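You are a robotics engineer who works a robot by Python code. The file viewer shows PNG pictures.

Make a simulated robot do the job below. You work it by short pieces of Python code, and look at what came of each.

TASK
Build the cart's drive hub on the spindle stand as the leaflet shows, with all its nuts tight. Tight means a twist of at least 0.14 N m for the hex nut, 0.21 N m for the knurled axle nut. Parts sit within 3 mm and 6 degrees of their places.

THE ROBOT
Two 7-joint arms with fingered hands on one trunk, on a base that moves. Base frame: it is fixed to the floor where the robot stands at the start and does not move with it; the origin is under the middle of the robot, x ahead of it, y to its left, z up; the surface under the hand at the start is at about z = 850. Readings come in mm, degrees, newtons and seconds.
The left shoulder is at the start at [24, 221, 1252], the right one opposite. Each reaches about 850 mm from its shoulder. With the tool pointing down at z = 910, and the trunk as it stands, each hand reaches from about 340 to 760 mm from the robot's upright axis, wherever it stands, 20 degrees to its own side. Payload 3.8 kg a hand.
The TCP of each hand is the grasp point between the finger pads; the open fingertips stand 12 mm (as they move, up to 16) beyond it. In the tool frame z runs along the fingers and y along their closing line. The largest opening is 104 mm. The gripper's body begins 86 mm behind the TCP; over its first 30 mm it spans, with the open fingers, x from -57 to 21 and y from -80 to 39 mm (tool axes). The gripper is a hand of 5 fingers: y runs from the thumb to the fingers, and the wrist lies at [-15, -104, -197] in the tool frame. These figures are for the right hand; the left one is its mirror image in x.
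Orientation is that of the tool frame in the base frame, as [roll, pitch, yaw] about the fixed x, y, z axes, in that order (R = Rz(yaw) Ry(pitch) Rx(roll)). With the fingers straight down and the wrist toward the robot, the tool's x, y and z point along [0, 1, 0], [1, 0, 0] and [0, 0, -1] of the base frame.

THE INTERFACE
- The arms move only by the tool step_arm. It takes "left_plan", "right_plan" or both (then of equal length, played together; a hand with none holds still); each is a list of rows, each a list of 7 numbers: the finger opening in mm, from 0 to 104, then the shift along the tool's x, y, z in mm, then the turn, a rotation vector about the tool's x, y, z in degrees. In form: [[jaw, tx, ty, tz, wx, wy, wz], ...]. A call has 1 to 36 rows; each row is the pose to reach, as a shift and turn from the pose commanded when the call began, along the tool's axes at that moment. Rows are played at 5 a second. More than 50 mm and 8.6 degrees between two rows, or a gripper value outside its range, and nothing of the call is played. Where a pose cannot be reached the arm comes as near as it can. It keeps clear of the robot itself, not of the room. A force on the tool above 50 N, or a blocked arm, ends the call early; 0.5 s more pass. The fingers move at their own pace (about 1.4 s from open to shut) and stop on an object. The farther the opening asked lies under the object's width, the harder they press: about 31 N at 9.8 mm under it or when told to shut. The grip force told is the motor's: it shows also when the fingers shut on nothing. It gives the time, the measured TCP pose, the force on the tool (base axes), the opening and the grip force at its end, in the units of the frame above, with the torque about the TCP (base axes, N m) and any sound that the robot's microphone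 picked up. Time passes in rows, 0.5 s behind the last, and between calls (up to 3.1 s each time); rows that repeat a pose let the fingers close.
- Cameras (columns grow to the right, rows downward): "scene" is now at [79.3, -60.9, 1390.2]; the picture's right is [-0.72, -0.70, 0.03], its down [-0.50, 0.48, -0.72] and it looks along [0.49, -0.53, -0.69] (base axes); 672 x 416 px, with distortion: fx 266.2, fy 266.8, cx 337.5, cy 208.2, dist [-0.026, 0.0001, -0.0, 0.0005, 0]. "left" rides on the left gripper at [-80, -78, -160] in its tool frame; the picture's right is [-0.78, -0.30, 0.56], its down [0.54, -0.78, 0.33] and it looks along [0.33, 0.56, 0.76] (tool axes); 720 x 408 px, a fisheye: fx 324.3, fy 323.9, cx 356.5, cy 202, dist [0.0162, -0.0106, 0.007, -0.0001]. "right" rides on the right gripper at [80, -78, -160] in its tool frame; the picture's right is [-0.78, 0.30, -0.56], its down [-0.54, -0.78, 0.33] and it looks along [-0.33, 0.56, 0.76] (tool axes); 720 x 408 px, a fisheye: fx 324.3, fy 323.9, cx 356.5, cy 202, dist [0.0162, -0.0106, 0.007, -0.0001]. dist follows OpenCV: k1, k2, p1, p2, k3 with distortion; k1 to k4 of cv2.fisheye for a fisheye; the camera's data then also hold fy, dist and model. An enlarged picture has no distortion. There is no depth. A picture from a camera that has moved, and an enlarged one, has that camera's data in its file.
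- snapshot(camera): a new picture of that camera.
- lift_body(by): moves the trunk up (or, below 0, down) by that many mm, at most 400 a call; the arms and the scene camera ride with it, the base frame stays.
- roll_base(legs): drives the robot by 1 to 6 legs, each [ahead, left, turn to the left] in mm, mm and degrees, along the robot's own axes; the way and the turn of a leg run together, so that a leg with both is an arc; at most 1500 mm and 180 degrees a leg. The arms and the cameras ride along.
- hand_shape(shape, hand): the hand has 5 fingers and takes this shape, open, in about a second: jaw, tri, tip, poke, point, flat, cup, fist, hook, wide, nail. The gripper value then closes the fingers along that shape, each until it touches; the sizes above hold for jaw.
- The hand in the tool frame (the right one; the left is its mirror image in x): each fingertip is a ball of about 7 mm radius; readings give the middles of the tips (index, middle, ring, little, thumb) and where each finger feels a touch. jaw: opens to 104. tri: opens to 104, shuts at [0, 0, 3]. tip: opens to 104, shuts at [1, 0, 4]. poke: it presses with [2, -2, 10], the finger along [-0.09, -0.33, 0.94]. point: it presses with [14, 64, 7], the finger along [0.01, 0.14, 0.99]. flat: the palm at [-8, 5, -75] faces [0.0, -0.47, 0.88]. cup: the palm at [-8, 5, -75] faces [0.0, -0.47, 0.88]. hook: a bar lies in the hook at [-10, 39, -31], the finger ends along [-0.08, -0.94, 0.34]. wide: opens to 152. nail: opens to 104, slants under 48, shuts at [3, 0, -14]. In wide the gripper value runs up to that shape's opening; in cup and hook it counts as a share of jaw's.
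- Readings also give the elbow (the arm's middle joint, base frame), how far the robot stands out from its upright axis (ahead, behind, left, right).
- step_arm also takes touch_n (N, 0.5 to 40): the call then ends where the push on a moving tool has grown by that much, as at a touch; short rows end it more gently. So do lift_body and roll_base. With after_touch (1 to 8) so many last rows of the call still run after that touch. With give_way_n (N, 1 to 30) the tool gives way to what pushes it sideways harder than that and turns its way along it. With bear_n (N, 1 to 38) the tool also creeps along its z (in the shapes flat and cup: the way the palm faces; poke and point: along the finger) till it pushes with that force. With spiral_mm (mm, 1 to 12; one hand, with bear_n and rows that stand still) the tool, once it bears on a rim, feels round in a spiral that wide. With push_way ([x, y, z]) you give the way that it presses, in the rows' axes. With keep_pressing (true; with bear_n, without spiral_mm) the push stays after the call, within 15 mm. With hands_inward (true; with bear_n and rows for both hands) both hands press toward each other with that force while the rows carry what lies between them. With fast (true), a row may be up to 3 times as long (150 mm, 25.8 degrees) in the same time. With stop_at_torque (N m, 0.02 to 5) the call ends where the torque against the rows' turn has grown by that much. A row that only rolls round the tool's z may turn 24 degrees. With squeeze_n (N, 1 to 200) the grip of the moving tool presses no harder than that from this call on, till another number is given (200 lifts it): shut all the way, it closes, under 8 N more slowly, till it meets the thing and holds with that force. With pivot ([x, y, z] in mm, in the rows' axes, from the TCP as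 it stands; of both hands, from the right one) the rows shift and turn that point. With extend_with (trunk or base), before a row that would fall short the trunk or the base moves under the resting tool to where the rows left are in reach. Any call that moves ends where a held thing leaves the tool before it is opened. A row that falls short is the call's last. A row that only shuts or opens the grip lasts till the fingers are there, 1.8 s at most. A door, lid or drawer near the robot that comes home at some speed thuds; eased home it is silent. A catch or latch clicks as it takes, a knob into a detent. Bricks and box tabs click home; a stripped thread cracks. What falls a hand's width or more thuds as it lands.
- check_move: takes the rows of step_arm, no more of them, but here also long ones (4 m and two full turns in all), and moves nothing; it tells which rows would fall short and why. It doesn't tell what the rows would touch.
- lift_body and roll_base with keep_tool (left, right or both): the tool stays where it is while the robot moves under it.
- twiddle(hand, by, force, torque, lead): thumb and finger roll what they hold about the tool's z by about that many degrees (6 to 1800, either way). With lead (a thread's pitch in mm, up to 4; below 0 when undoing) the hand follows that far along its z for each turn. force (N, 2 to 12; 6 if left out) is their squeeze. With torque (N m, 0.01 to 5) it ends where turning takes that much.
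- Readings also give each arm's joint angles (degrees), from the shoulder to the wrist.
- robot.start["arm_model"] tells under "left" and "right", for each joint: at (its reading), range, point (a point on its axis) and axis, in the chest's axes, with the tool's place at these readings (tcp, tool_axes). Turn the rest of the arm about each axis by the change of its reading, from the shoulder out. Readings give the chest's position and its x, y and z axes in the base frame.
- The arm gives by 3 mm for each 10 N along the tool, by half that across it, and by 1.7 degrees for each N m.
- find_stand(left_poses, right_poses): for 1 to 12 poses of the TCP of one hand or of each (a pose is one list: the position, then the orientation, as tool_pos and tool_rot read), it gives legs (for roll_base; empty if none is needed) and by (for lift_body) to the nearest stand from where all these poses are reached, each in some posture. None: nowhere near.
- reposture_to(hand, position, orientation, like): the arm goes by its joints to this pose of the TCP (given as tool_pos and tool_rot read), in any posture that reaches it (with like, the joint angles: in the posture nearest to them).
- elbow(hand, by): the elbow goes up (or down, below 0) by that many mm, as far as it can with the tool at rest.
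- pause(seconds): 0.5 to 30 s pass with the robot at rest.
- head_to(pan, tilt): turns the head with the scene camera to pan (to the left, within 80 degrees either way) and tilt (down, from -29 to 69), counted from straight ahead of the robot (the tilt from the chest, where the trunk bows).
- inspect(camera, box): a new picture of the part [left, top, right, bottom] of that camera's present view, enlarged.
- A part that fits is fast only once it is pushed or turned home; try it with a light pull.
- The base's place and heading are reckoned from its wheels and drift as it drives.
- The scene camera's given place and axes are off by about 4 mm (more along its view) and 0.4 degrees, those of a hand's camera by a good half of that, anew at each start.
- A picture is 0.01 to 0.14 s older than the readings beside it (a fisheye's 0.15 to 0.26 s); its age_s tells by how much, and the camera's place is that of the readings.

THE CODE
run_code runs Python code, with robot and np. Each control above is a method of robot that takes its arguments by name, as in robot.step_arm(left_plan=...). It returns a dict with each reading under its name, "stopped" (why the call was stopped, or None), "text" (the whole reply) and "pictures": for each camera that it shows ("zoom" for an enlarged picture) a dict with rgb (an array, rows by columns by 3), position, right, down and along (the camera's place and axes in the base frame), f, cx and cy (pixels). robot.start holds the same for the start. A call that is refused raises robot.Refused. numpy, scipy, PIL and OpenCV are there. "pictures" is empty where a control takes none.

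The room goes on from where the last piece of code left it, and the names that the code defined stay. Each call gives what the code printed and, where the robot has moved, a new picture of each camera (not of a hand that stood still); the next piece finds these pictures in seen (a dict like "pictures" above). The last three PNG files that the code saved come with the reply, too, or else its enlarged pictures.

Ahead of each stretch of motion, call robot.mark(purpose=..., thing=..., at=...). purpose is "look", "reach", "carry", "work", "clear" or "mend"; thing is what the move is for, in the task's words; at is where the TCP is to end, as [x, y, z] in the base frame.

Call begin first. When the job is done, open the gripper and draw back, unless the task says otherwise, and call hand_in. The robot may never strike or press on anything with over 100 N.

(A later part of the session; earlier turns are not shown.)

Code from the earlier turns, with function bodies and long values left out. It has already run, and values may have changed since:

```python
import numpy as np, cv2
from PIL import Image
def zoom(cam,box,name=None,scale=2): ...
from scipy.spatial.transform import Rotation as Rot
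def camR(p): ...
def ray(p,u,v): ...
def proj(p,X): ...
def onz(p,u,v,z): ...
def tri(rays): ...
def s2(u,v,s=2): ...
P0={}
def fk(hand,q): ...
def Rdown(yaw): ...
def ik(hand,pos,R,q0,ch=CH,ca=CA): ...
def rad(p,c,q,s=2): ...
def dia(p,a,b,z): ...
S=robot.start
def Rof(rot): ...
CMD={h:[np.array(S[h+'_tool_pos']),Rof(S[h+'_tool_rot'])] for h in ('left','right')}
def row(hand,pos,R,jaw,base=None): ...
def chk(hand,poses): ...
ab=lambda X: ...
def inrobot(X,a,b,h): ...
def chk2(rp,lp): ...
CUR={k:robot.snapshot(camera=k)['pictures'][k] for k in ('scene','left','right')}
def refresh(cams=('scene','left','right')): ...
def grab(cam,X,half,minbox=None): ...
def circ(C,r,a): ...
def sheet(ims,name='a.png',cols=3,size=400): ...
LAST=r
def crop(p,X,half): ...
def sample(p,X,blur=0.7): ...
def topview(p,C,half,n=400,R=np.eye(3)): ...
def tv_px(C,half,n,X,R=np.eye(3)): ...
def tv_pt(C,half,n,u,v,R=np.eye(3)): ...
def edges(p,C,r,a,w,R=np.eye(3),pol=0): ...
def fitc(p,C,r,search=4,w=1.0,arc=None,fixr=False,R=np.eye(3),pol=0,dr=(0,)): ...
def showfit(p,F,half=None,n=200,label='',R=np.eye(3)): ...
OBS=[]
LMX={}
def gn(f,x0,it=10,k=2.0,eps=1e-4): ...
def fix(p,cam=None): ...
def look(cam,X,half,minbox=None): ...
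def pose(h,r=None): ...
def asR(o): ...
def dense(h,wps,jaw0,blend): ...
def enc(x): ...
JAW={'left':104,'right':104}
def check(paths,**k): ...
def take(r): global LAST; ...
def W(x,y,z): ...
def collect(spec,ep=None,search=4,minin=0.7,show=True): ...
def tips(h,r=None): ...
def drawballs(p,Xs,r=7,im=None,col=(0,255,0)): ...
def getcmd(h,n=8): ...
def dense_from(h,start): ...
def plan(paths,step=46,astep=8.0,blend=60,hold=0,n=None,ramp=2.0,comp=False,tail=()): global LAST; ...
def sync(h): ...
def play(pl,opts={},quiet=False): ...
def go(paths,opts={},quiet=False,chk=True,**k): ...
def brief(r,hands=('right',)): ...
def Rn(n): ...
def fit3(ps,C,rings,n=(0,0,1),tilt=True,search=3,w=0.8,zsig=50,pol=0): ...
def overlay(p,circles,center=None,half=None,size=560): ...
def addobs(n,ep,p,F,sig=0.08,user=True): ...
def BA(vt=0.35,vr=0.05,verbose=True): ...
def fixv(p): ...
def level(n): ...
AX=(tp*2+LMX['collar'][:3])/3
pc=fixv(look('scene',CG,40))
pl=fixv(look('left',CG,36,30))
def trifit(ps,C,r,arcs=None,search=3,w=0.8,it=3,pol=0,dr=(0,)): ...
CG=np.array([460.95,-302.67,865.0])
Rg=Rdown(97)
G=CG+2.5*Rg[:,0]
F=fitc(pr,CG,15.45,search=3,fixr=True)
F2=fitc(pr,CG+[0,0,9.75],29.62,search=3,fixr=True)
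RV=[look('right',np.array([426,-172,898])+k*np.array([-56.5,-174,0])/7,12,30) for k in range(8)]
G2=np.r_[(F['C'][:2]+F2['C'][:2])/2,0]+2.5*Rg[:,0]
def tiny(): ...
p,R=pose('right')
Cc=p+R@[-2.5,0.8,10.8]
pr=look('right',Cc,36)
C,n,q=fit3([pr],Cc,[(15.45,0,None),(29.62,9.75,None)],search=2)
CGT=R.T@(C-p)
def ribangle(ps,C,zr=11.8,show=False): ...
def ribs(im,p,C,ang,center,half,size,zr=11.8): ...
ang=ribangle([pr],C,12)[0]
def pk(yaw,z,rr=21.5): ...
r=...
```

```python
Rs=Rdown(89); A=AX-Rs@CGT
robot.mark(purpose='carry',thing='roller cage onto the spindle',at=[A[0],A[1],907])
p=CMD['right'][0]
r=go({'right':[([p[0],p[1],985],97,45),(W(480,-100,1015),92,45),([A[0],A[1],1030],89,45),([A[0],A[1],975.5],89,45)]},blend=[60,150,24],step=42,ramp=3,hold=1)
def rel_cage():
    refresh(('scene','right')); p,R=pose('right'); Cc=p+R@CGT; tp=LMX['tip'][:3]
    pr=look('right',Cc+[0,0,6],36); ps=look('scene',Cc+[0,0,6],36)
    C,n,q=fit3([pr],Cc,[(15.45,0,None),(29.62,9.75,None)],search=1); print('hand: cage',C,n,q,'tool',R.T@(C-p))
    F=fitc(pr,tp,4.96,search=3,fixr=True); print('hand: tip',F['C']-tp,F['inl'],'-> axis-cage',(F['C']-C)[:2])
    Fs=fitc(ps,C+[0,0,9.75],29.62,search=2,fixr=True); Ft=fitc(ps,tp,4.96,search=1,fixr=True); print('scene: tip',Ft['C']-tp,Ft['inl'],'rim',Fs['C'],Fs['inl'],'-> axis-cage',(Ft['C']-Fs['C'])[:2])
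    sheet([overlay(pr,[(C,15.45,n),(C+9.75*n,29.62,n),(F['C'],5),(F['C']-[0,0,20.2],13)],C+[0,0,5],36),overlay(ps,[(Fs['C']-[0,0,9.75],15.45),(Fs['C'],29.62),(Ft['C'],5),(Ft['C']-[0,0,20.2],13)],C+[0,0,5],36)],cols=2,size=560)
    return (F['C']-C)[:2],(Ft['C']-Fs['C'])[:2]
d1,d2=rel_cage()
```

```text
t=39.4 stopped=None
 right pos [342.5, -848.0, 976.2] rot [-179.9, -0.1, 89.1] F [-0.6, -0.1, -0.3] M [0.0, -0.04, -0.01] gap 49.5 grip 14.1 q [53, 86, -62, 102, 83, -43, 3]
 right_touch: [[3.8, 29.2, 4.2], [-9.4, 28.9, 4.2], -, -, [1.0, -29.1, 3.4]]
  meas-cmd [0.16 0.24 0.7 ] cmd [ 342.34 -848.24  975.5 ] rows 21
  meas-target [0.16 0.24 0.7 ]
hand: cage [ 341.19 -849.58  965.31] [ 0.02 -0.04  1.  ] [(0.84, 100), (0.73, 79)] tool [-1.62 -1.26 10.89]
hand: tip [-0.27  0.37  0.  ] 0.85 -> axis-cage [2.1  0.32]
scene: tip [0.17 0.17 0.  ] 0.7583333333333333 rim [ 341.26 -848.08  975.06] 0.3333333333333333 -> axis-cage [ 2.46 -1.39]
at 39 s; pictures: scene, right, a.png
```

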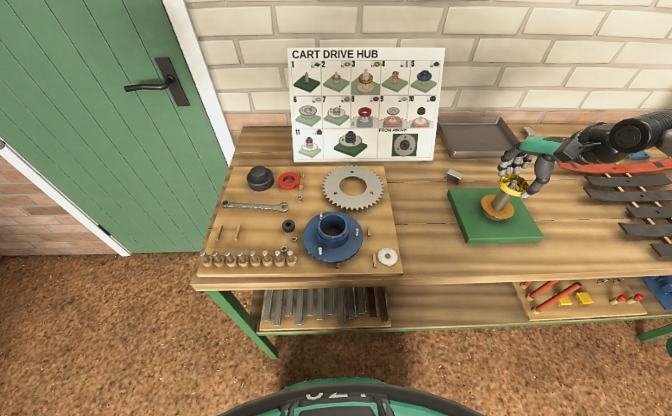

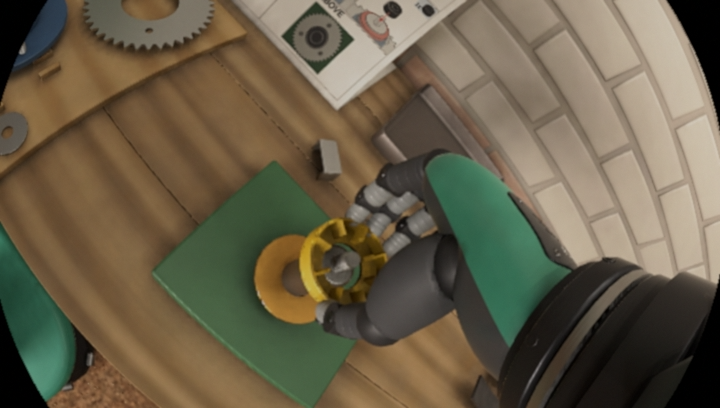

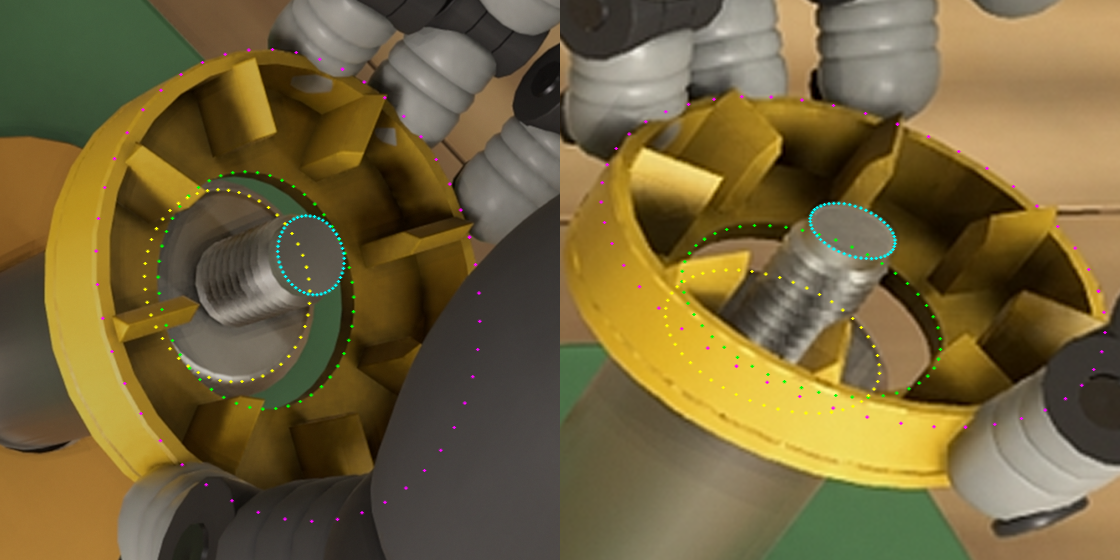

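```python
CGT=np.array([-1.62,-1.26,10.89]); n=np.array([0.02,-0.04,1]); n/=np.linalg.norm(n)
p,R=CMD['right']; Rt=level(n)@R; tgt=p+R@CGT-Rt@CGT+np.r_[d1,-3.5]
r=go({'right':[(tgt,Rt,45)]},step=3,ramp=1,hold=1)
d1,d2=rel_cage()
```

```text
t=40.5 stopped=None
 right pos [344.6, -847.5, 972.8] rot [178.9, 2.2, 89.0] F [0.2, -0.3, 1.6] M [0.0, 0.03, 0.03] gap 49.5 grip 14.0 q [52, 86, -62, 103, 79, -41, 5]
 right_touch: [[4.2, 28.5, 3.6], [-8.9, 29.4, 4.5], -, -, [-0.1, -28.9, 2.8]]
  meas-cmd [ 0.38 -0.01  0.85] cmd [ 344.22 -847.49  971.95] rows 4
  meas-target [ 0.38 -0.01  0.85]
hand: cage [ 344.07 -849.31  961.12] [-0.01 -0.02  1.  ] [(0.68, 96), (0.65, 78)] tool [-1.37 -0.72 11.73]
hand: tip [-0.54  1.02  0.  ] 0.8666666666666667 -> axis-cage [-1.05  0.69]
scene: tip [-0.07  0.09  0.  ] 0.7666666666666667 rim [ 344.69 -851.01  970.87] 0.44166666666666665 -> axis-cage [-1.2   1.46]
at 41 s; pictures: scene, right, a.png
```

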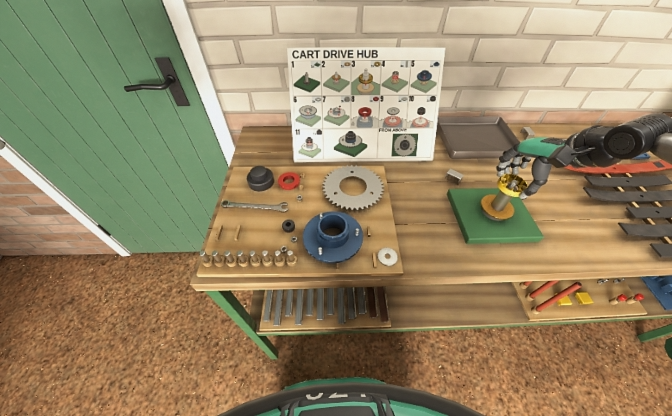

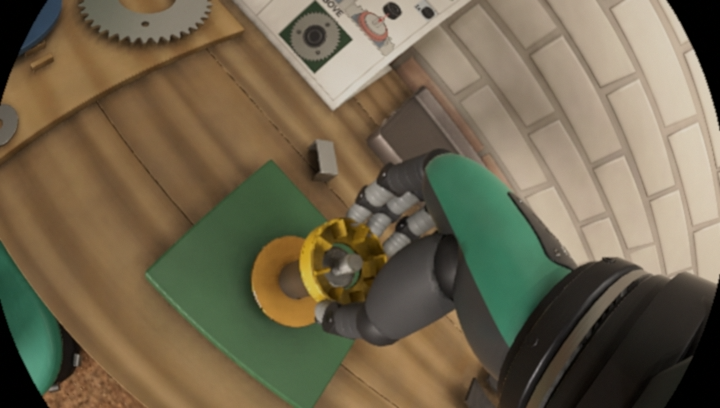

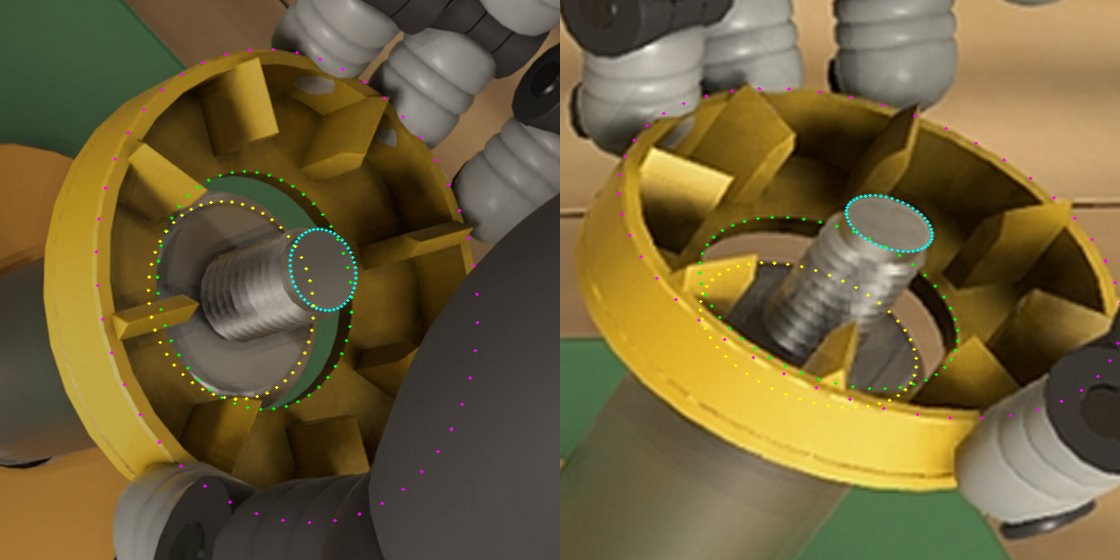

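```python
p,R=CMD['right']; d=np.array([-0.7,0.4,0])
r=go({'right':[(p+d+[0,0,-2],R,45),(np.r_[(p+d)[:2],906],R,45)]},step=5,blend=1,ramp=3,opts=dict(touch_n=5))
refresh(('scene','right')); p,R=pose('right'); Cc=p+R@CGT
pr=look('right',Cc+[0,0,20],50); ps=look('scene',Cc+[0,0,20],50)
sheet([overlay(x,[],Cc+[0,0,25],65,500) for x in (pr,ps)],cols=2,size=500)
```

```text
t=44.7 stopped=None
 right pos [343.2, -847.4, 907.9] rot [179.0, 2.2, 89.1] F [0.5, 1.1, 2.2] M [-0.05, 0.06, -0.01] gap 49.5 grip 14.8 q [47, 82, -65, 99, 74, -33, 7]
 right_touch: [[4.1, 29.2, 3.9], [-8.5, 28.6, 3.7], -, -, [0.2, -29.1, 2.8]]
  meas-cmd [-0.32 -0.31  1.9 ] cmd [ 343.52 -847.09  906.  ] rows 17
  meas-target [-0.32 -0.31  1.9 ]
at 45 s; pictures: scene, right, a.png
```

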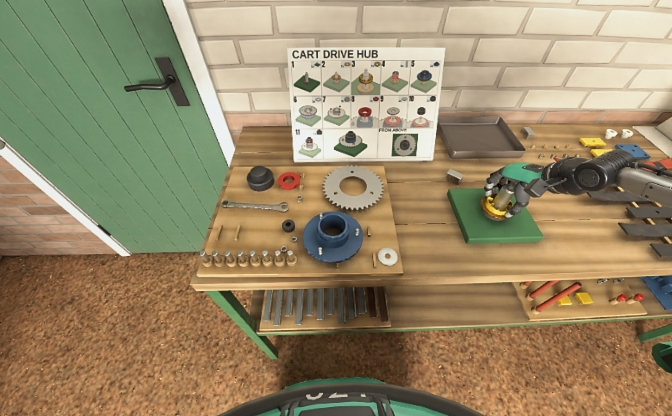

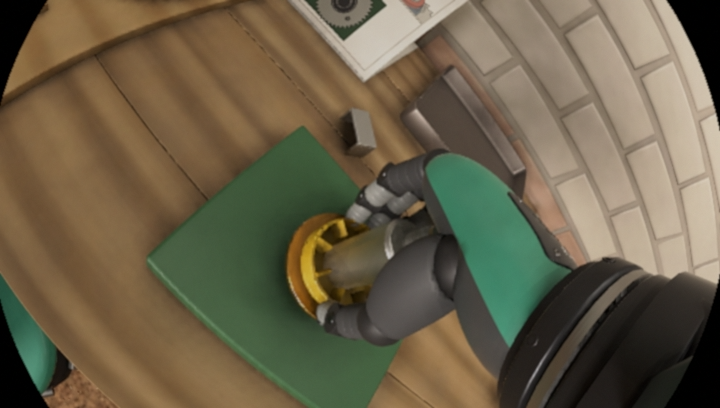

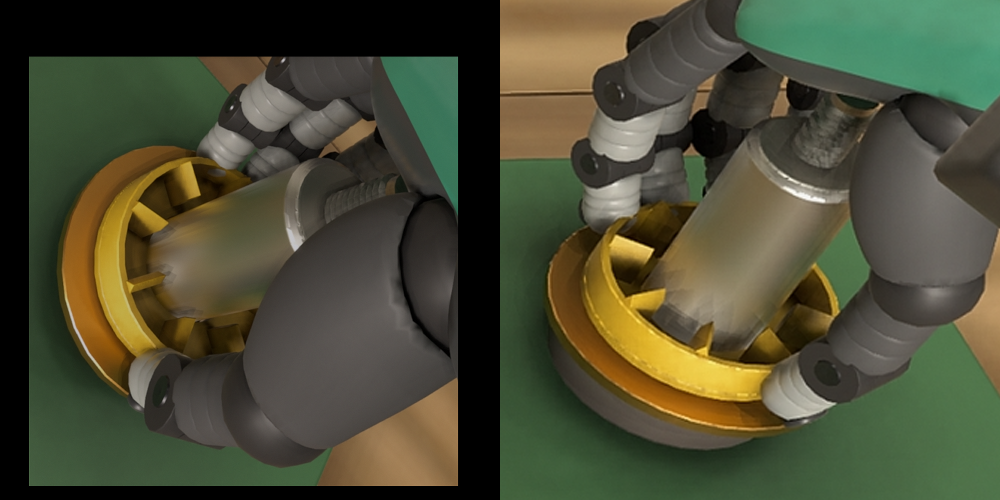

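```python
RG=[np.array([426,-172,898])+k*np.array([-56.5,-174,0])/7 for k in range(8)]
refresh(('left',))
SV=[look('scene',g,12,20) for g in RG]; LV=[look('left',g,12,20) for g in RG]
ims=[];RP=[]
for k in range(8):
    Fs=[]
    for p in (RV[k],SV[k],LV[k]):
        F=fitc(p,RG[k]+[0,0,3],4.7,search=6,w=0.5,dr=(-.2,0,.2)) if p else None
        ims.append(showfit(p,F,half=9,label='%d %.2f %.2f'%(k,F['r'],F['inl'])) if F else np.zeros((9,9,3),np.uint8)); Fs.append(F)
    print(k,[None if F is None else F['C'][:2].round(1).tolist() for F in Fs])
sheet(ims[0::3]+ims[1::3]+ims[2::3],cols=8,size=150)
```

```text
0 [[421.9, -173.9], [424.4, -172.6], [422.9, -173.6]]
1 [[414.6, -198.0], [416.6, -197.4], [415.2, -198.3]]
2 [[406.2, -223.5], [408.7, -222.3], [407.4, -223.1]]
3 [[398.3, -248.5], [400.8, -247.2], [399.6, -247.8]]
4 [[390.6, -273.0], [393.1, -272.0], [391.8, -272.4]]
5 [[382.9, -297.7], [385.2, -296.8], [384.1, -297.0]]
6 [None, [376.2, -322.1], [376.3, -321.8]]
7 [None, [368.4, -346.9], [368.8, -346.8]]
at 45 s; pictures: a.png
```

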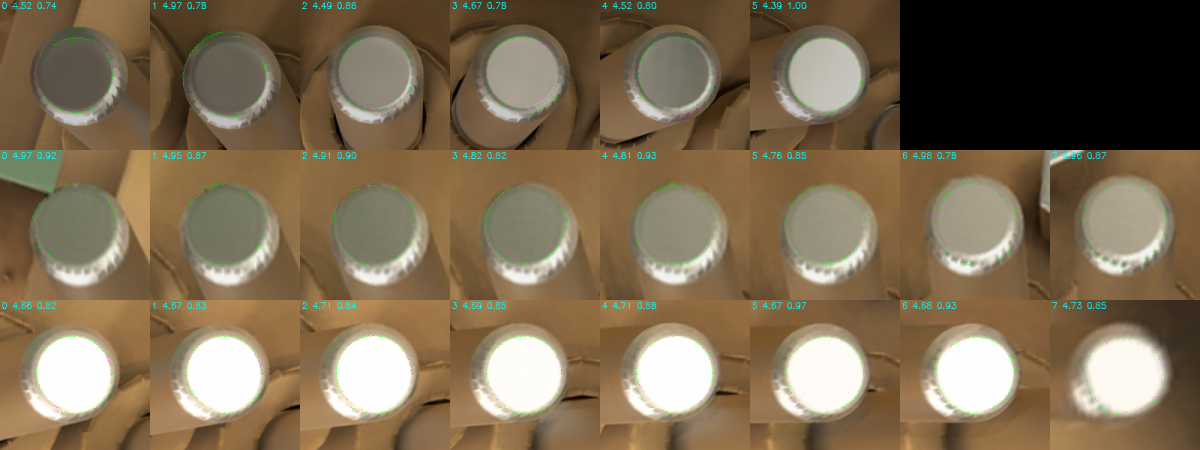

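```python
RP=[np.array([423.4,-173.2,902])+k*np.array([-7.9,-24.8,0]) for k in range(8)]
p,R=CMD['right']
robot.mark(purpose='clear',thing='roller cage',at=[p[0],p[1],1010])
r=play({'right_plan':[[72,0,0,-0.5,0,0,0]]},quiet=True)
robot.mark(purpose='reach',thing='roller 1 of 8',at=[RP[7][0],RP[7][1],901])
r=go({'right':[([p[0],p[1],1025],89,76),(W(440,-130,1010),80,90),([RP[7][0],RP[7][1],990],75,104),([RP[7][0],RP[7][1],945],75,104)]},blend=[25,120,30],ramp=2.5)
take(robot.hand_shape(shape='tip',hand='right')); JAW['right']=104
refresh()
def roller_top(k):
    g=RP[k]; p=look('right',g,12,30); F=fitc(p,g,4.55,search=4,w=0.5,dr=(-.15,0,.15)); print('roller',k,'seen',(F['C']-g)[:2],'r %.2f inl %.2f'%(F['r'],F['inl'])); return F['C'],showfit(p,F,half=9)
Cr,im=roller_top(7)
CS=np.r_[AX[:2],896.2]; ps=look('scene',CS+[0,0,10],40)
ims=[im]
if ps is not None: ims.append(overlay(ps,[(CS+[0,0,9.75],29.62)],CS+[0,0,10],40))
sheet(ims,cols=2,size=400)
```

```text
t=50.4 stopped=None
 right pos [367.7, -348.8, 944.6] rot [-179.9, -0.1, 75.2] F [-0.5, -0.2, 0.3] M [-0.05, 0.0, -0.02] gap 98.0 grip 0.0 q [62, 14, -84, 112, 24, -99, 88]
  meas-cmd [-0.4 -2.  -0.4] cmd [ 368.1 -346.8  945. ] rows 17
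  meas-target [-0.4 -2.  -0.4]
roller 7 seen [-0.4  -0.15] r 4.69 inl 0.88
at 52 s; pictures: scene, right, a.png
```

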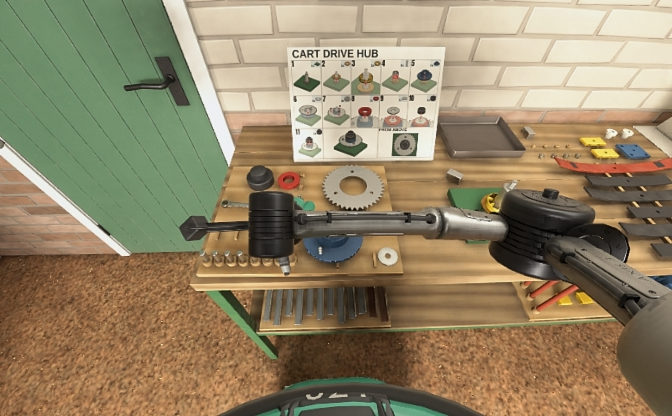

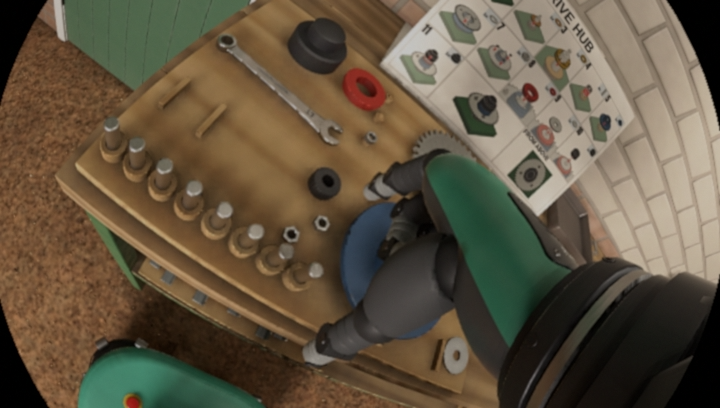

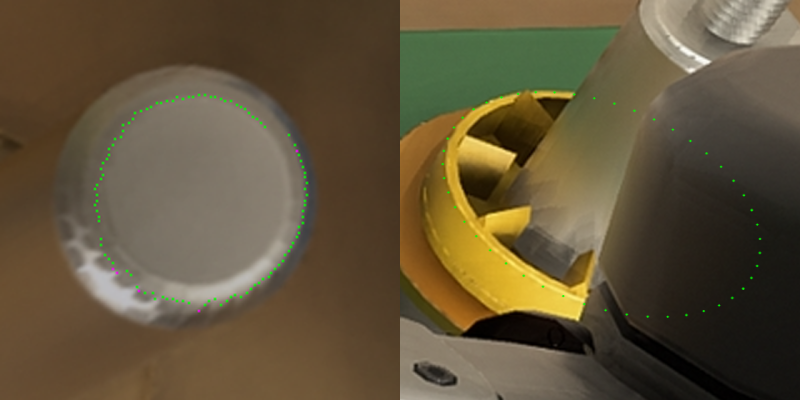

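```python
Rg=Rdown(75); G=Cr-0.3*Rg[:,0]
r=go({'right':[([G[0],G[1],915],75,30),([G[0],G[1],901],75,24)]},comp=True,step=8,blend=6,hold=1)
print(r['right_fingertips']); refresh(('right',))
Cr2,im=roller_top(7); p,R=pose('right'); print('roller top in tool',R.T@(Cr2-p))
pr=look('right',Cr2-[0,0,15],30,30)
sheet([im,drawballs(pr,tips('right')[[0,4]])],cols=2,size=500)
```

```text
t=56.9 stopped=None
 right pos [368.2, -346.1, 902.0] rot [-179.9, -0.1, 75.2] F [-0.1, 0.4, -0.1] M [0.0, 0.03, -0.02] gap 23.1 grip 0.1 q [58, 14, -87, 108, 19, -95, 89]
  meas-cmd [ 0.18 -0.86  0.7 ] cmd [ 368.02 -345.24  901.3 ] rows 10
  meas-target [0.58 1.14 1.  ]
[[-0.3, 18.0, 4.3], [-8.9, -4.1, -46.4], [-25.2, -6.7, -55.6], [-36.3, -8.2, -62.3], [0.8, -20.4, 3.4]]
roller 7 seen [-0.04 -0.9 ] r 4.80 inl 0.78
roller top in tool [-1.59  0.27 -0.  ]
at 57 s; pictures: scene, right, a.png
```

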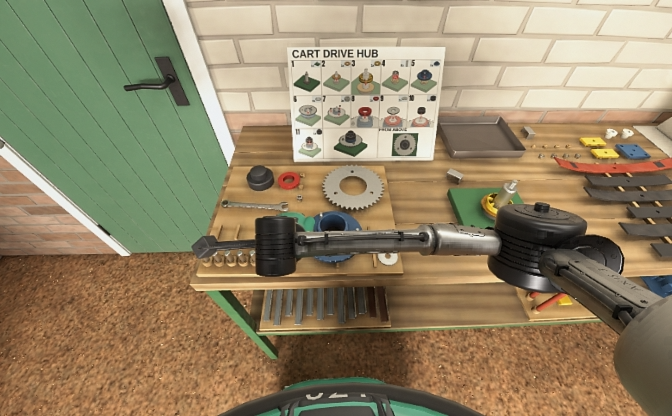

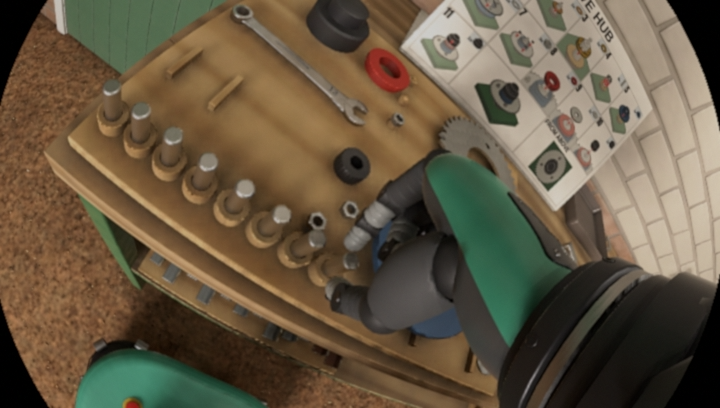

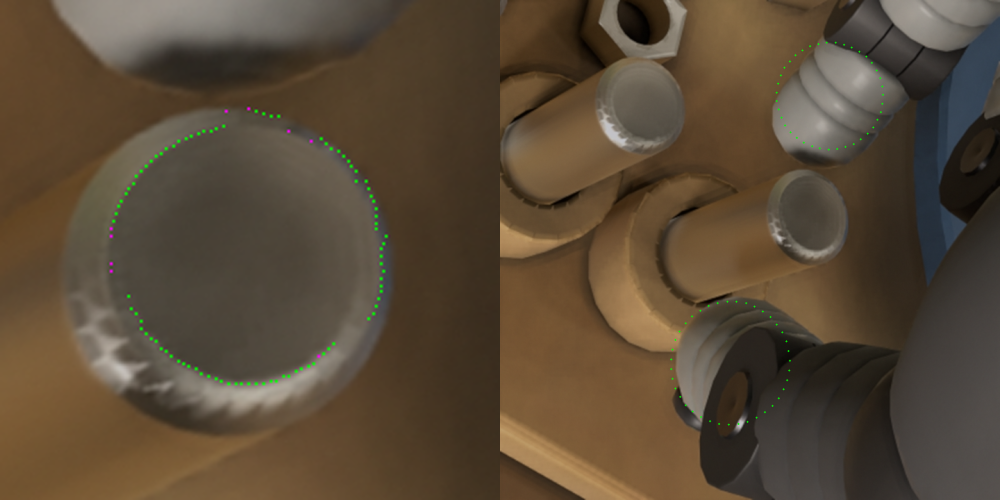

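```python
r=play({'right_plan':[[20,-1.8,0.5,1.0,0,0,0],[18,-1.8,0.5,1.0,0,0,0],[0,-1.8,0.5,1.0,0,0,0],[0,-1.8,0.5,1.0,0,0,0]]},dict(squeeze_n=10))
print(r['right_fingertips']); refresh(('right',))
Cr2,im=roller_top(7); p,R=pose('right'); print('roller top in tool',R.T@(Cr2-p))
pr=look('right',Cr2-[0,0,15],30,30)
sheet([im,drawballs(pr,tips('right')[[0,4]])],cols=2,size=500)
```

```text
t=58.7 stopped=None
 right pos [367.7, -347.6, 902.3] rot [-179.9, -0.1, 75.2] F [-0.2, -0.4, 0.2] M [0.01, -0.03, 0.0] gap 9.6 grip 10.2 q [58, 14, -87, 109, 19, -95, 89]
 left_mean force: [-0.02, 0.15, -0.08] | right_mean force: [0.22, -0.04, -0.01] | right_touch: [[2.0, 5.3, 3.8], -, -, -, [1.0, -4.7, 3.0]]
  meas-cmd [-0.34 -0.49  2.  ] cmd [ 368.04 -347.11  900.3 ] rows 4
[[1.3, 10.7, 4.1], [-8.2, -2.4, -54.7], [-24.9, -7.5, -62.6], [-36.1, -8.3, -68.0], [0.2, -10.7, 3.2]]
roller 7 seen [0.21 2.66] r 4.75 inl 0.75
roller top in tool [ 3.5  -0.29  0.31]
at 59 s; pictures: scene, right, a.png
```

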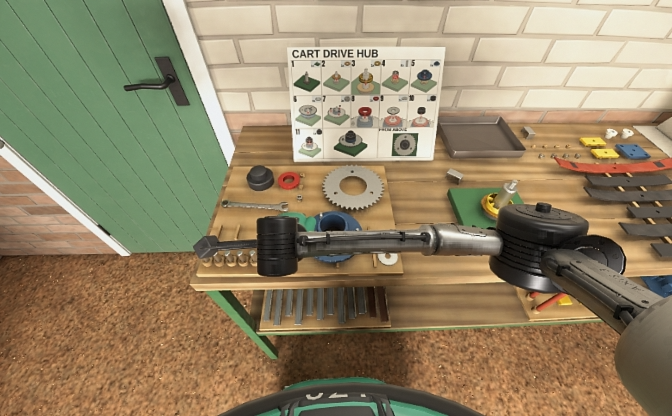

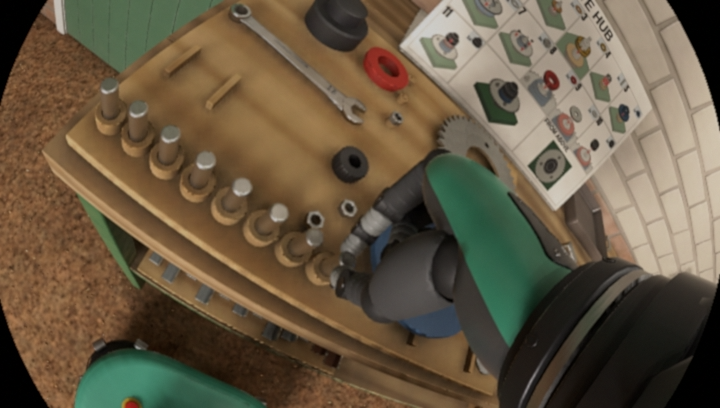

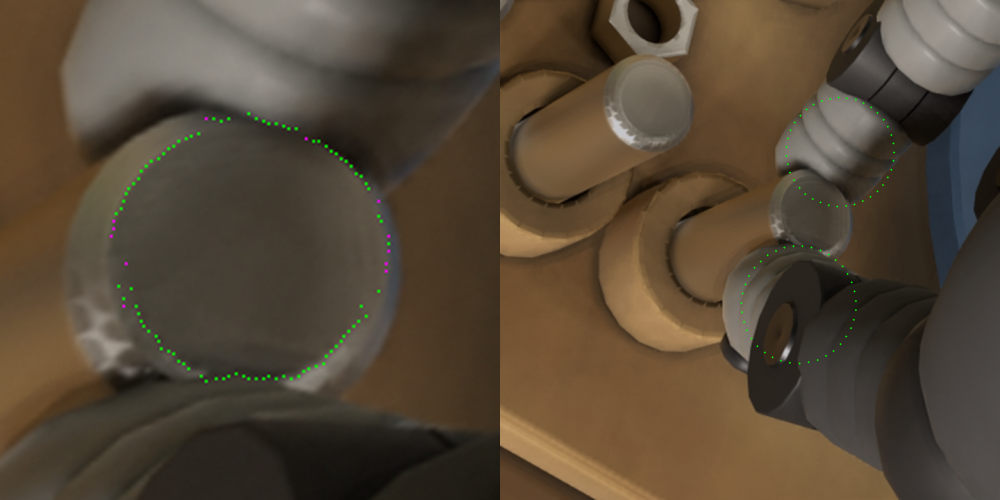

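```python
F=fitc(pr,RP[6],4.55,search=4,w=0.5,dr=(-.15,0,.15)); print('old picture, neighbour',F['C']-RP[6],F['inl'],pr['nom']['position'],pr['age_s'])
refresh(('right',)); print(CUR['right']['position'],LAST['pictures']['right']['position'])
ims=[]
for k in (7,6,5,3,0):
    c,im=roller_top(k); ims.append(im)
ims+=collect({'right':['knurl','red']})
p,R=pose('right'); pc_=LAST['pictures']['right']; print('cam in tool',R.T@(pc_['position']-p),R.T@camR(pc_))
sheet(ims,cols=7,size=170)
```

```text
old picture, neighbour [-1.44  3.35  0.  ] 0.6416666666666667 [ 312.8 -247.3 1062.5] 0.237
Traceback (most recent call last):
  File "code51", line 3, in <module>
    refresh(('right',)); print(CUR['right']['position'],LAST['pictures']['right']['position'])
                                                        ~~~~~~~~~~~~~~~~^^^^^^^^^
KeyError: 'right'
at 59 s; pictures: none, as the robot has not moved
```

```python
print(CUR['right']['position'],LAST['pictures'].keys())
ims=[]
for k in (7,6,5,3,0):
    c,im=roller_top(k); ims.append(im)
ims+=collect({'right':['knurl','red']})
p,R=pose('right'); pc_=CUR['right']; print('cam in tool',R.T@(pc_['position']-p),R.T@camR(pc_))
p0=robot.start['pictures']['right']; R0=Rof(S['right_tool_rot']); print(R0.T@(p0['position']-S['right_tool_pos']),np.round(R0.T@camR(p0),4)*100)
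sheet(ims,cols=7,size=170)
```

```text
[ 312.8 -247.3 1062.5] dict_keys([])
roller 7 seen [0.22 2.7 ] r 4.75 inl 0.78
roller 6 seen [-1.38  3.38] r 4.57 inl 0.67
roller 5 seen [0.25 1.74] r 4.70 inl 0.78
roller 3 seen [0.47 2.7 ] r 4.72 inl 0.89
roller 0 seen [-1.95  2.57] r 4.77 inl 0.49
right knurl d [0.04 1.76] dr 0.10 inl 1.00 
right red d [0.99 1.47] dr 0.10 inl 0.88 
cam in tool [  83.23  -78.98 -159.92] [[-0.78 -0.53 -0.34]
 [ 0.29 -0.78  0.56]
 [-0.56  0.33  0.76]]
[  80.48  -77.9  -159.26] [[-77.55 -53.61 -33.35]
 [ 29.63 -77.54  55.76]
 [-55.75  33.36  76.02]]
at 59 s; pictures: a.png
```

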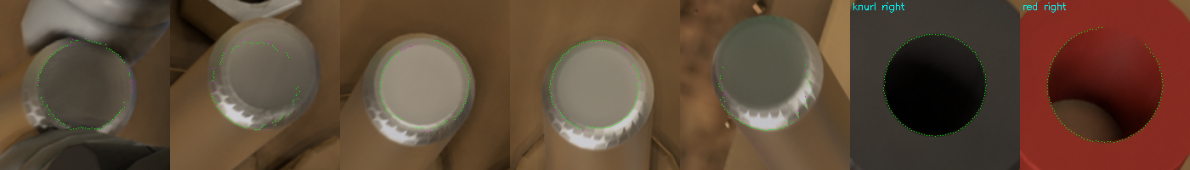

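```python
r=robot.pause(seconds=0.5); take(r); brief(r); refresh(('right','left'))
for h in ('right','left'):
    p,R=pose(h); pc_=CUR[h]; print(h,'cam',pc_['position'],'in tool',R.T@(pc_['position']-p),'rot',np.degrees(Rot.from_matrix((Rof(S[h+'_tool_rot']).T@camR(S['pictures'][h])).T@R.T@camR(pc_)).as_rotvec()))
    pf,Rf,_=fk(h,r[h+'_joint angles']); ca=np.array(r['chest axes']).T; print('  fk',np.array(r['chest position'])+ca@pf-p)
print(r['right_fingertips'],r.get('right_touch'))
tiny()
```

```text
t=59.2 stopped=None
 right pos [367.7, -347.6, 902.3] rot [-179.9, -0.1, 75.2] F [-0.4, -0.6, -0.4] M [-0.01, 0.0, -0.02] gap 9.6 grip 9.5 q [58, 14, -87, 109, 19, -95, 89]
 left_mean force: [0.04, -0.01, 0.03] | right_mean force: [-0.03, -0.33, 0.16] | right_touch: [[2.3, 6.3, 4.1], -, -, -, [0.6, -4.6, 2.4]]
right cam [ 312.8 -247.3 1062.5] in tool [  83.23  -78.98 -159.92] rot [-0.12  0.06  0.06]
  fk [ 0.23  1.95 -0.59]
left cam [ 377.2    8.5 1309.2] in tool [ -80.8  -78.4 -157.1] rot [-0.09 -0.   -0.22]
  fk [-0.41  0.84 -1.49]
[[1.3, 10.7, 4.1], [-7.6, -3.2, -57.9], [-24.9, -5.8, -65.1], [-36.9, -5.9, -70.1], [0.2, -10.7, 3.2]] [[2.3, 6.3, 4.1], None, None, None, [0.6, -4.6, 2.4]]
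at 59 s; pictures: scene, a.png
```

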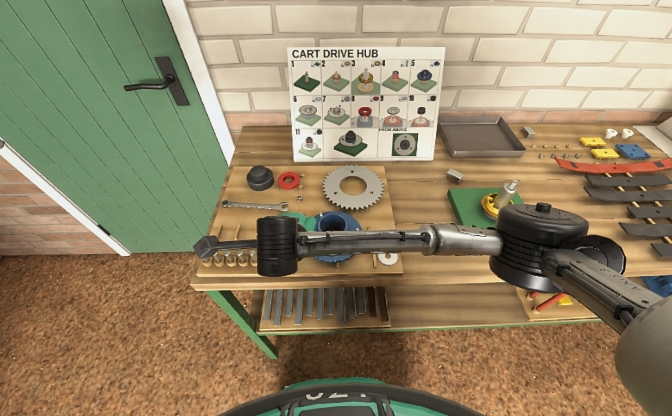

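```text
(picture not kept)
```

```python
Mx=np.diag([-1.,1,1])
smp=[Rof(S['right_tool_rot']).T@camR(S['pictures']['right']),pose('right')[1].T@camR(CUR['right'])]
smp+=[Mx@Rof(S['left_tool_rot']).T@camR(S['pictures']['left'])@Mx,Mx@pose('left')[1].T@camR(CUR['left'])@Mx]
Rc=Rot.from_matrix(np.array(smp)).mean().as_matrix(); print(np.round(Rc,4)*100)
NOM={'right':(np.array([80,-78,-160.]),Rc),'left':(np.array([-80,-78,-160.]),Mx@Rc@Mx)}
def look(cam,X,half,minbox=None):
    q=grab(cam,X,half,minbox or (34 if cam=='scene' else 45))
    if q is None: return None
    if cam!='scene':
        p,R=CMD[cam]; q['position']=p+R@NOM[cam][0]; q['right'],q['down'],q['along']=(R@NOM[cam][1]).T
    return fix(q)
BA.__defaults__=(0.8,0.08,True)
sync('right'); print(CMD['right'][0])
OBS[:]=[o for o in OBS if not(o['vid'][0]=='right' and o['vid'][2]==58.7)]
ims=collect({'right':['knurl','red'],'left':['knurl','red'],'scene':['washer','tip']})
s,ix=BA(verbose=2)
Cr2,im=roller_top(7); p,R=CMD['right']; print('roller top in tool',R.T@(Cr2-p))
tiny()
```

```text
[[-77.61 -53.49 -33.4 ]
 [ 29.61 -77.67  55.6 ]
 [-55.68  33.26  76.11]]
[ 367.93 -347.23  900.46]
right knurl d [-1.   -0.16] dr 0.04 inl 1.00 
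right red d [-1.23 -0.67] dr -0.04 inl 0.89 
left knurl d [0.04 0.63] dr -0.07 inl 0.78 
left red d [0.36 0.25] dr 0.05 inl 0.90 
scene washer d [-0.09  0.03] dr -0.02 inl 0.96 
scene tip d [-0.03  0.13] dr -0.01 inl 0.86 
cost 31.4 obs 102 rms mm 0.067 worst [('collar', ('scene', 1), 0.24, 0.21), ('collar', ('left', 1), 0.18, -0.22), ('knurl', ('left', 1), 0.17, -0.07)]
scene [-3.27 -0.07 -0.83  0.01  0.17  0.09] +- [0.91 0.9  0.7  0.07 0.06 0.05]
left [ 0.35 -0.81 -4.79 -0.4  -0.07  0.02] +- [0.86 0.97 0.81 0.07 0.07 0.07]
right [ 0.83 -1.05 -6.61 -0.02 -0.09  0.05] +- [0.83 0.85 0.65 0.08 0.07 0.06]
('right', 1) [ 0.25  0.63  0.05  0.04 -0.02  0.02]
('right', 1) [ 0.38 -0.05 -0.04  0.04 -0.02 -0.08]
('right', 1) [-0.79 -0.15 -0.73  0.01  0.03  0.01]
('right', 1) [-0.31 -0.87  0.99 -0.06 -0.02  0.07]
('right', 1) [-0.03 -0.11 -0.28  0.01 -0.02 -0.05]
('right', 1) [0.31 0.06 0.3  0.01 0.02 0.12]
bw [ 487.25 -219.78  874.     15.39] +- [0.93 0.88 0.39]
collar [ 343.4  -849.29  889.54   29.8 ] +- [1.06 1.05 0.45]
hub [ 396.11 -448.1   917.98   27.81] +- [0.91 0.88 0.22]
knurl [ 459.9  -358.    876.01    6.3 ] +- [0.92 0.89 0.28]
red [ 607.49 -389.25  874.79   15.71] +- [0.98 0.94 0.39]
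sh1 [ 584.48 -563.64  873.63    4.64] +- [1.   0.97 0.36]
sh2 [ 521.18 -494.72  873.72    4.63] +- [0.96 0.93 0.28]
sh3 [ 493.15 -583.91  873.65    4.67] +- [0.98 0.94 0.27]
sprk [ 532.9  -547.39  873.69   36.58] +- [0.98 0.95 0.3 ]
tip [ 343.75 -849.55  977.09    4.96] +- [1.02 1.01 0.35]
washer [ 315.27 -548.69  865.      6.52] +- [0.93 0.9  0.1 ]
roller 7 seen [0.17 1.11] r 4.72 inl 0.79
roller top in tool [ 1.58 -0.07 -1.54]
at 59 s; pictures: scene, a.png
```

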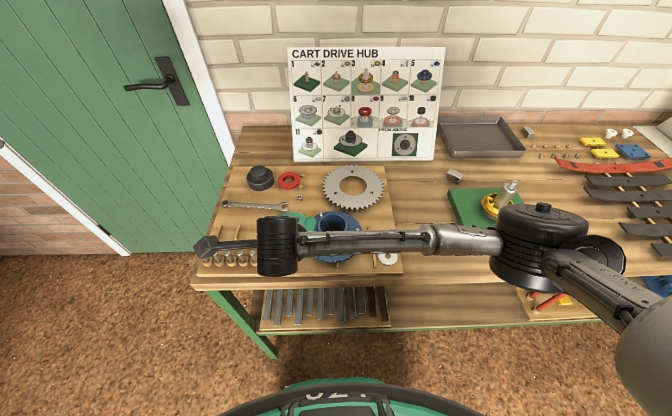

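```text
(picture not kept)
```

```python
AX=(LMX['tip'][:3]*2+LMX['collar'][:3])/3; ZF=896.3
RT=np.array([1.6,0,-1.5])
def ev(a): return np.array([np.cos(np.radians(a)),np.sin(np.radians(a)),0])
def pk(yaw,z,rr): return np.r_[(AX-(rr+1.0)*ev(yaw))[:2],z]
yaw=17.5
robot.mark(purpose='carry',thing='roller 1 of 8 into the cage',at=pk(yaw,935,21.5).tolist())
p=CMD['right'][0]
r=go({'right':[([p[0],p[1],1000],75,0),(W(420,-200,1030),48,0),(pk(yaw,1030,45),yaw,0),(pk(yaw,985,29),yaw,0),(pk(yaw,953,26),yaw,0)]},blend=[45,100,35,15],ramp=3,hold=1)
refresh(('scene','right')); p,R=CMD['right']
pr=look('right',p+R@[8,0,22],30); ps=look('scene',p+R@[8,0,22],40)
def cylpts(p,T,u,L=40,r=6,ch=1.3,s0=5):
    u=u/np.linalg.norm(u); v=p['position']-(T+u*L/2); v-=u*(v@u); d=np.linalg.norm(v); v/=d; w=np.cross(u,v); c=r/d; sn=np.sqrt(1-c*c)
    s=np.linspace(s0,L-ch,16)[:,None]; P_=[];N_=[]
    for sg in (1,-1):
        nn=c*v+sg*sn*w; P_.append(T+s*u+r*nn); N_.append(np.tile(nn,(16,1)))
    a=np.linspace(-1.35,1.35,20)[:,None]; nn=np.cos(a)*v+np.sin(a)*w; P_.append(T+(L-ch)*u+r*nn); N_.append(nn)
    return np.concatenate(P_),np.concatenate(N_)
def dots(im,p,X,center,half,col=(255,0,255)):
    size=im.shape[0]; uv=proj(p,center)[0]; h=half*p['f']/((np.array(center)-p['position'])@p['along']); sc=size/(2*h)
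    for q in (proj(p,X)-uv)*sc+size/2: cv2.circle(im,(int(q[0]*4),int(q[1]*4)),5,col,-1,cv2.LINE_AA,2)
    return im
cc=p+R@[8,0,22]; tp=LMX['tip'][:3]; CS=np.r_[AX[:2],ZF]
sheet([dots(ribs(overlay(x,[(tp,5),(CS+[0,0,9.75],29.62)],cc,45,650),x,CS,-5,cc,45,650,13),x,cylpts(x,p+R@RT,R[:,2])[0],cc,45) for x in (pr,ps)],cols=2,size=650)
```

```text
t=63.1 stopped=None
 right pos [317.0, -857.7, 953.2] rot [179.9, 0.2, 17.4] F [-0.4, 1.1, -0.1] M [-0.02, 0.01, 0.0] gap 8.5 grip 10.0 q [48, 75, -57, 110, 39, -85, 94]
 right_touch: [[2.1, 6.2, 4.7], -, -, -, [2.1, -5.4, 2.0]]
  meas-cmd [-0.88 -0.12  0.2 ] cmd [ 317.88 -857.58  953.  ] rows 19
  meas-target [-0.88 -0.12  0.2 ]
at 63 s; pictures: scene, right, a.png
```

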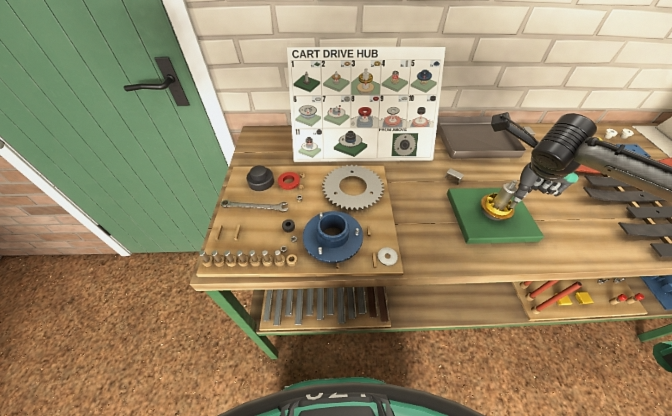

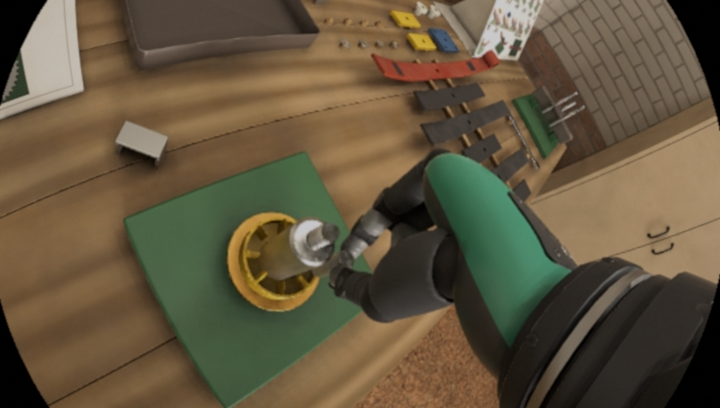

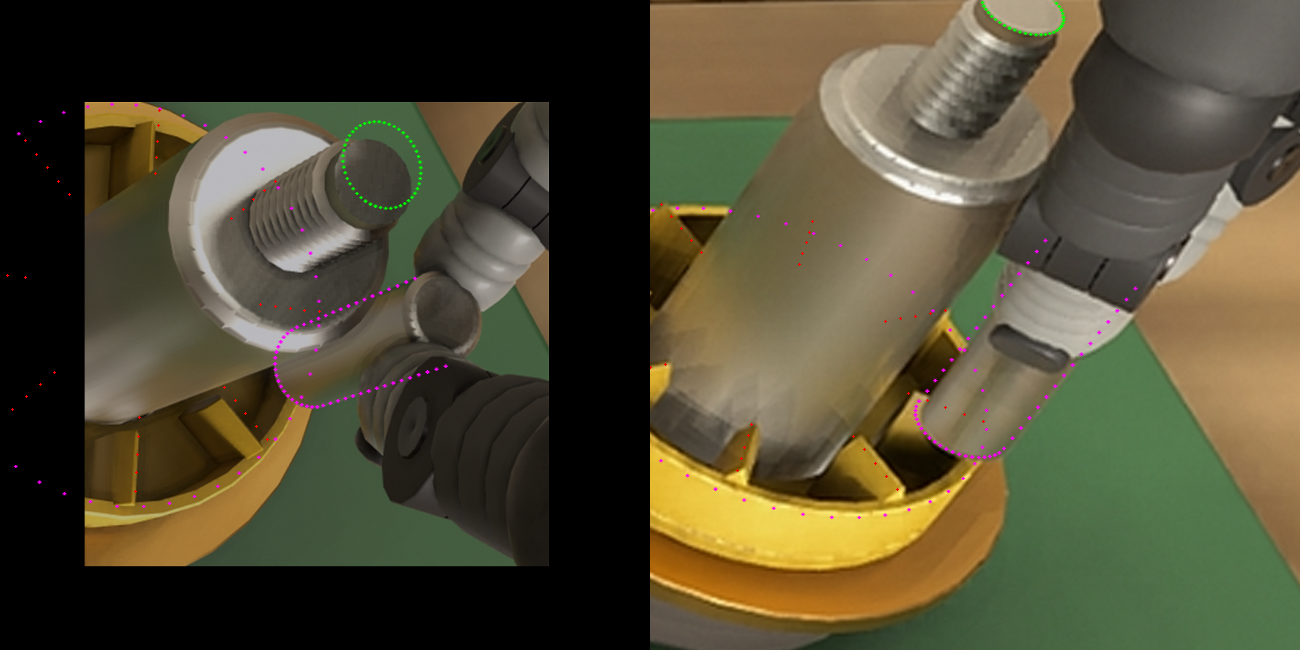

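```python
pr=look('right',CS+[0,0,20],55); ps=look('scene',CS+[0,0,10],42); pt=look('right',tp,12,30)
Ft=fitc(pt,tp,4.96,search=4,fixr=True); print('tip',Ft['C']-tp,Ft['inl'])
for nm,x in (('hand',pr),('scene',ps)):
    Fw=fitc(x,np.r_[AX[:2],893.3],38,search=3,fixr=True); print(nm,'washer',Fw['C']-np.r_[AX[:2],0],Fw['inl'])
    C,n,q=fit3([x],CS+[0,0,10.5],[(29.62,0,None)],search=3); print(nm,'rim',C-np.r_[AX[:2],0],n,q)
C,n,q=fit3([pr,ps],CS+[0,0,10.5],[(29.62,0,None)],search=3); print('rim',C-np.r_[AX[:2],0],n,q)
sheet([overlay(x,[(C,29.62,n),(np.r_[AX[:2],893.3],38)],CS+[0,0,5],42,700) for x in (pr,ps)],cols=2,size=700)
```

```text
tip [-0.59  2.47  0.  ] 0.8083333333333333
hand washer [ -1.25   1.52 893.3 ] 0.4166666666666667
hand rim [ -0.46   0.77 904.06] [0.01 0.01 1.  ] [(0.86, 97)]
scene washer [ -0.39  -0.27 893.3 ] 0.43333333333333335
scene rim [ -0.26  -0.08 906.99] [ 0.02 -0.01  1.  ] [(0.64, 85)]
rim [ -0.81   1.56 908.36] [ 0.02 -0.01  1.  ] [(0.37, 79), (0.49, 90)]
at 63 s; pictures: a.png
```

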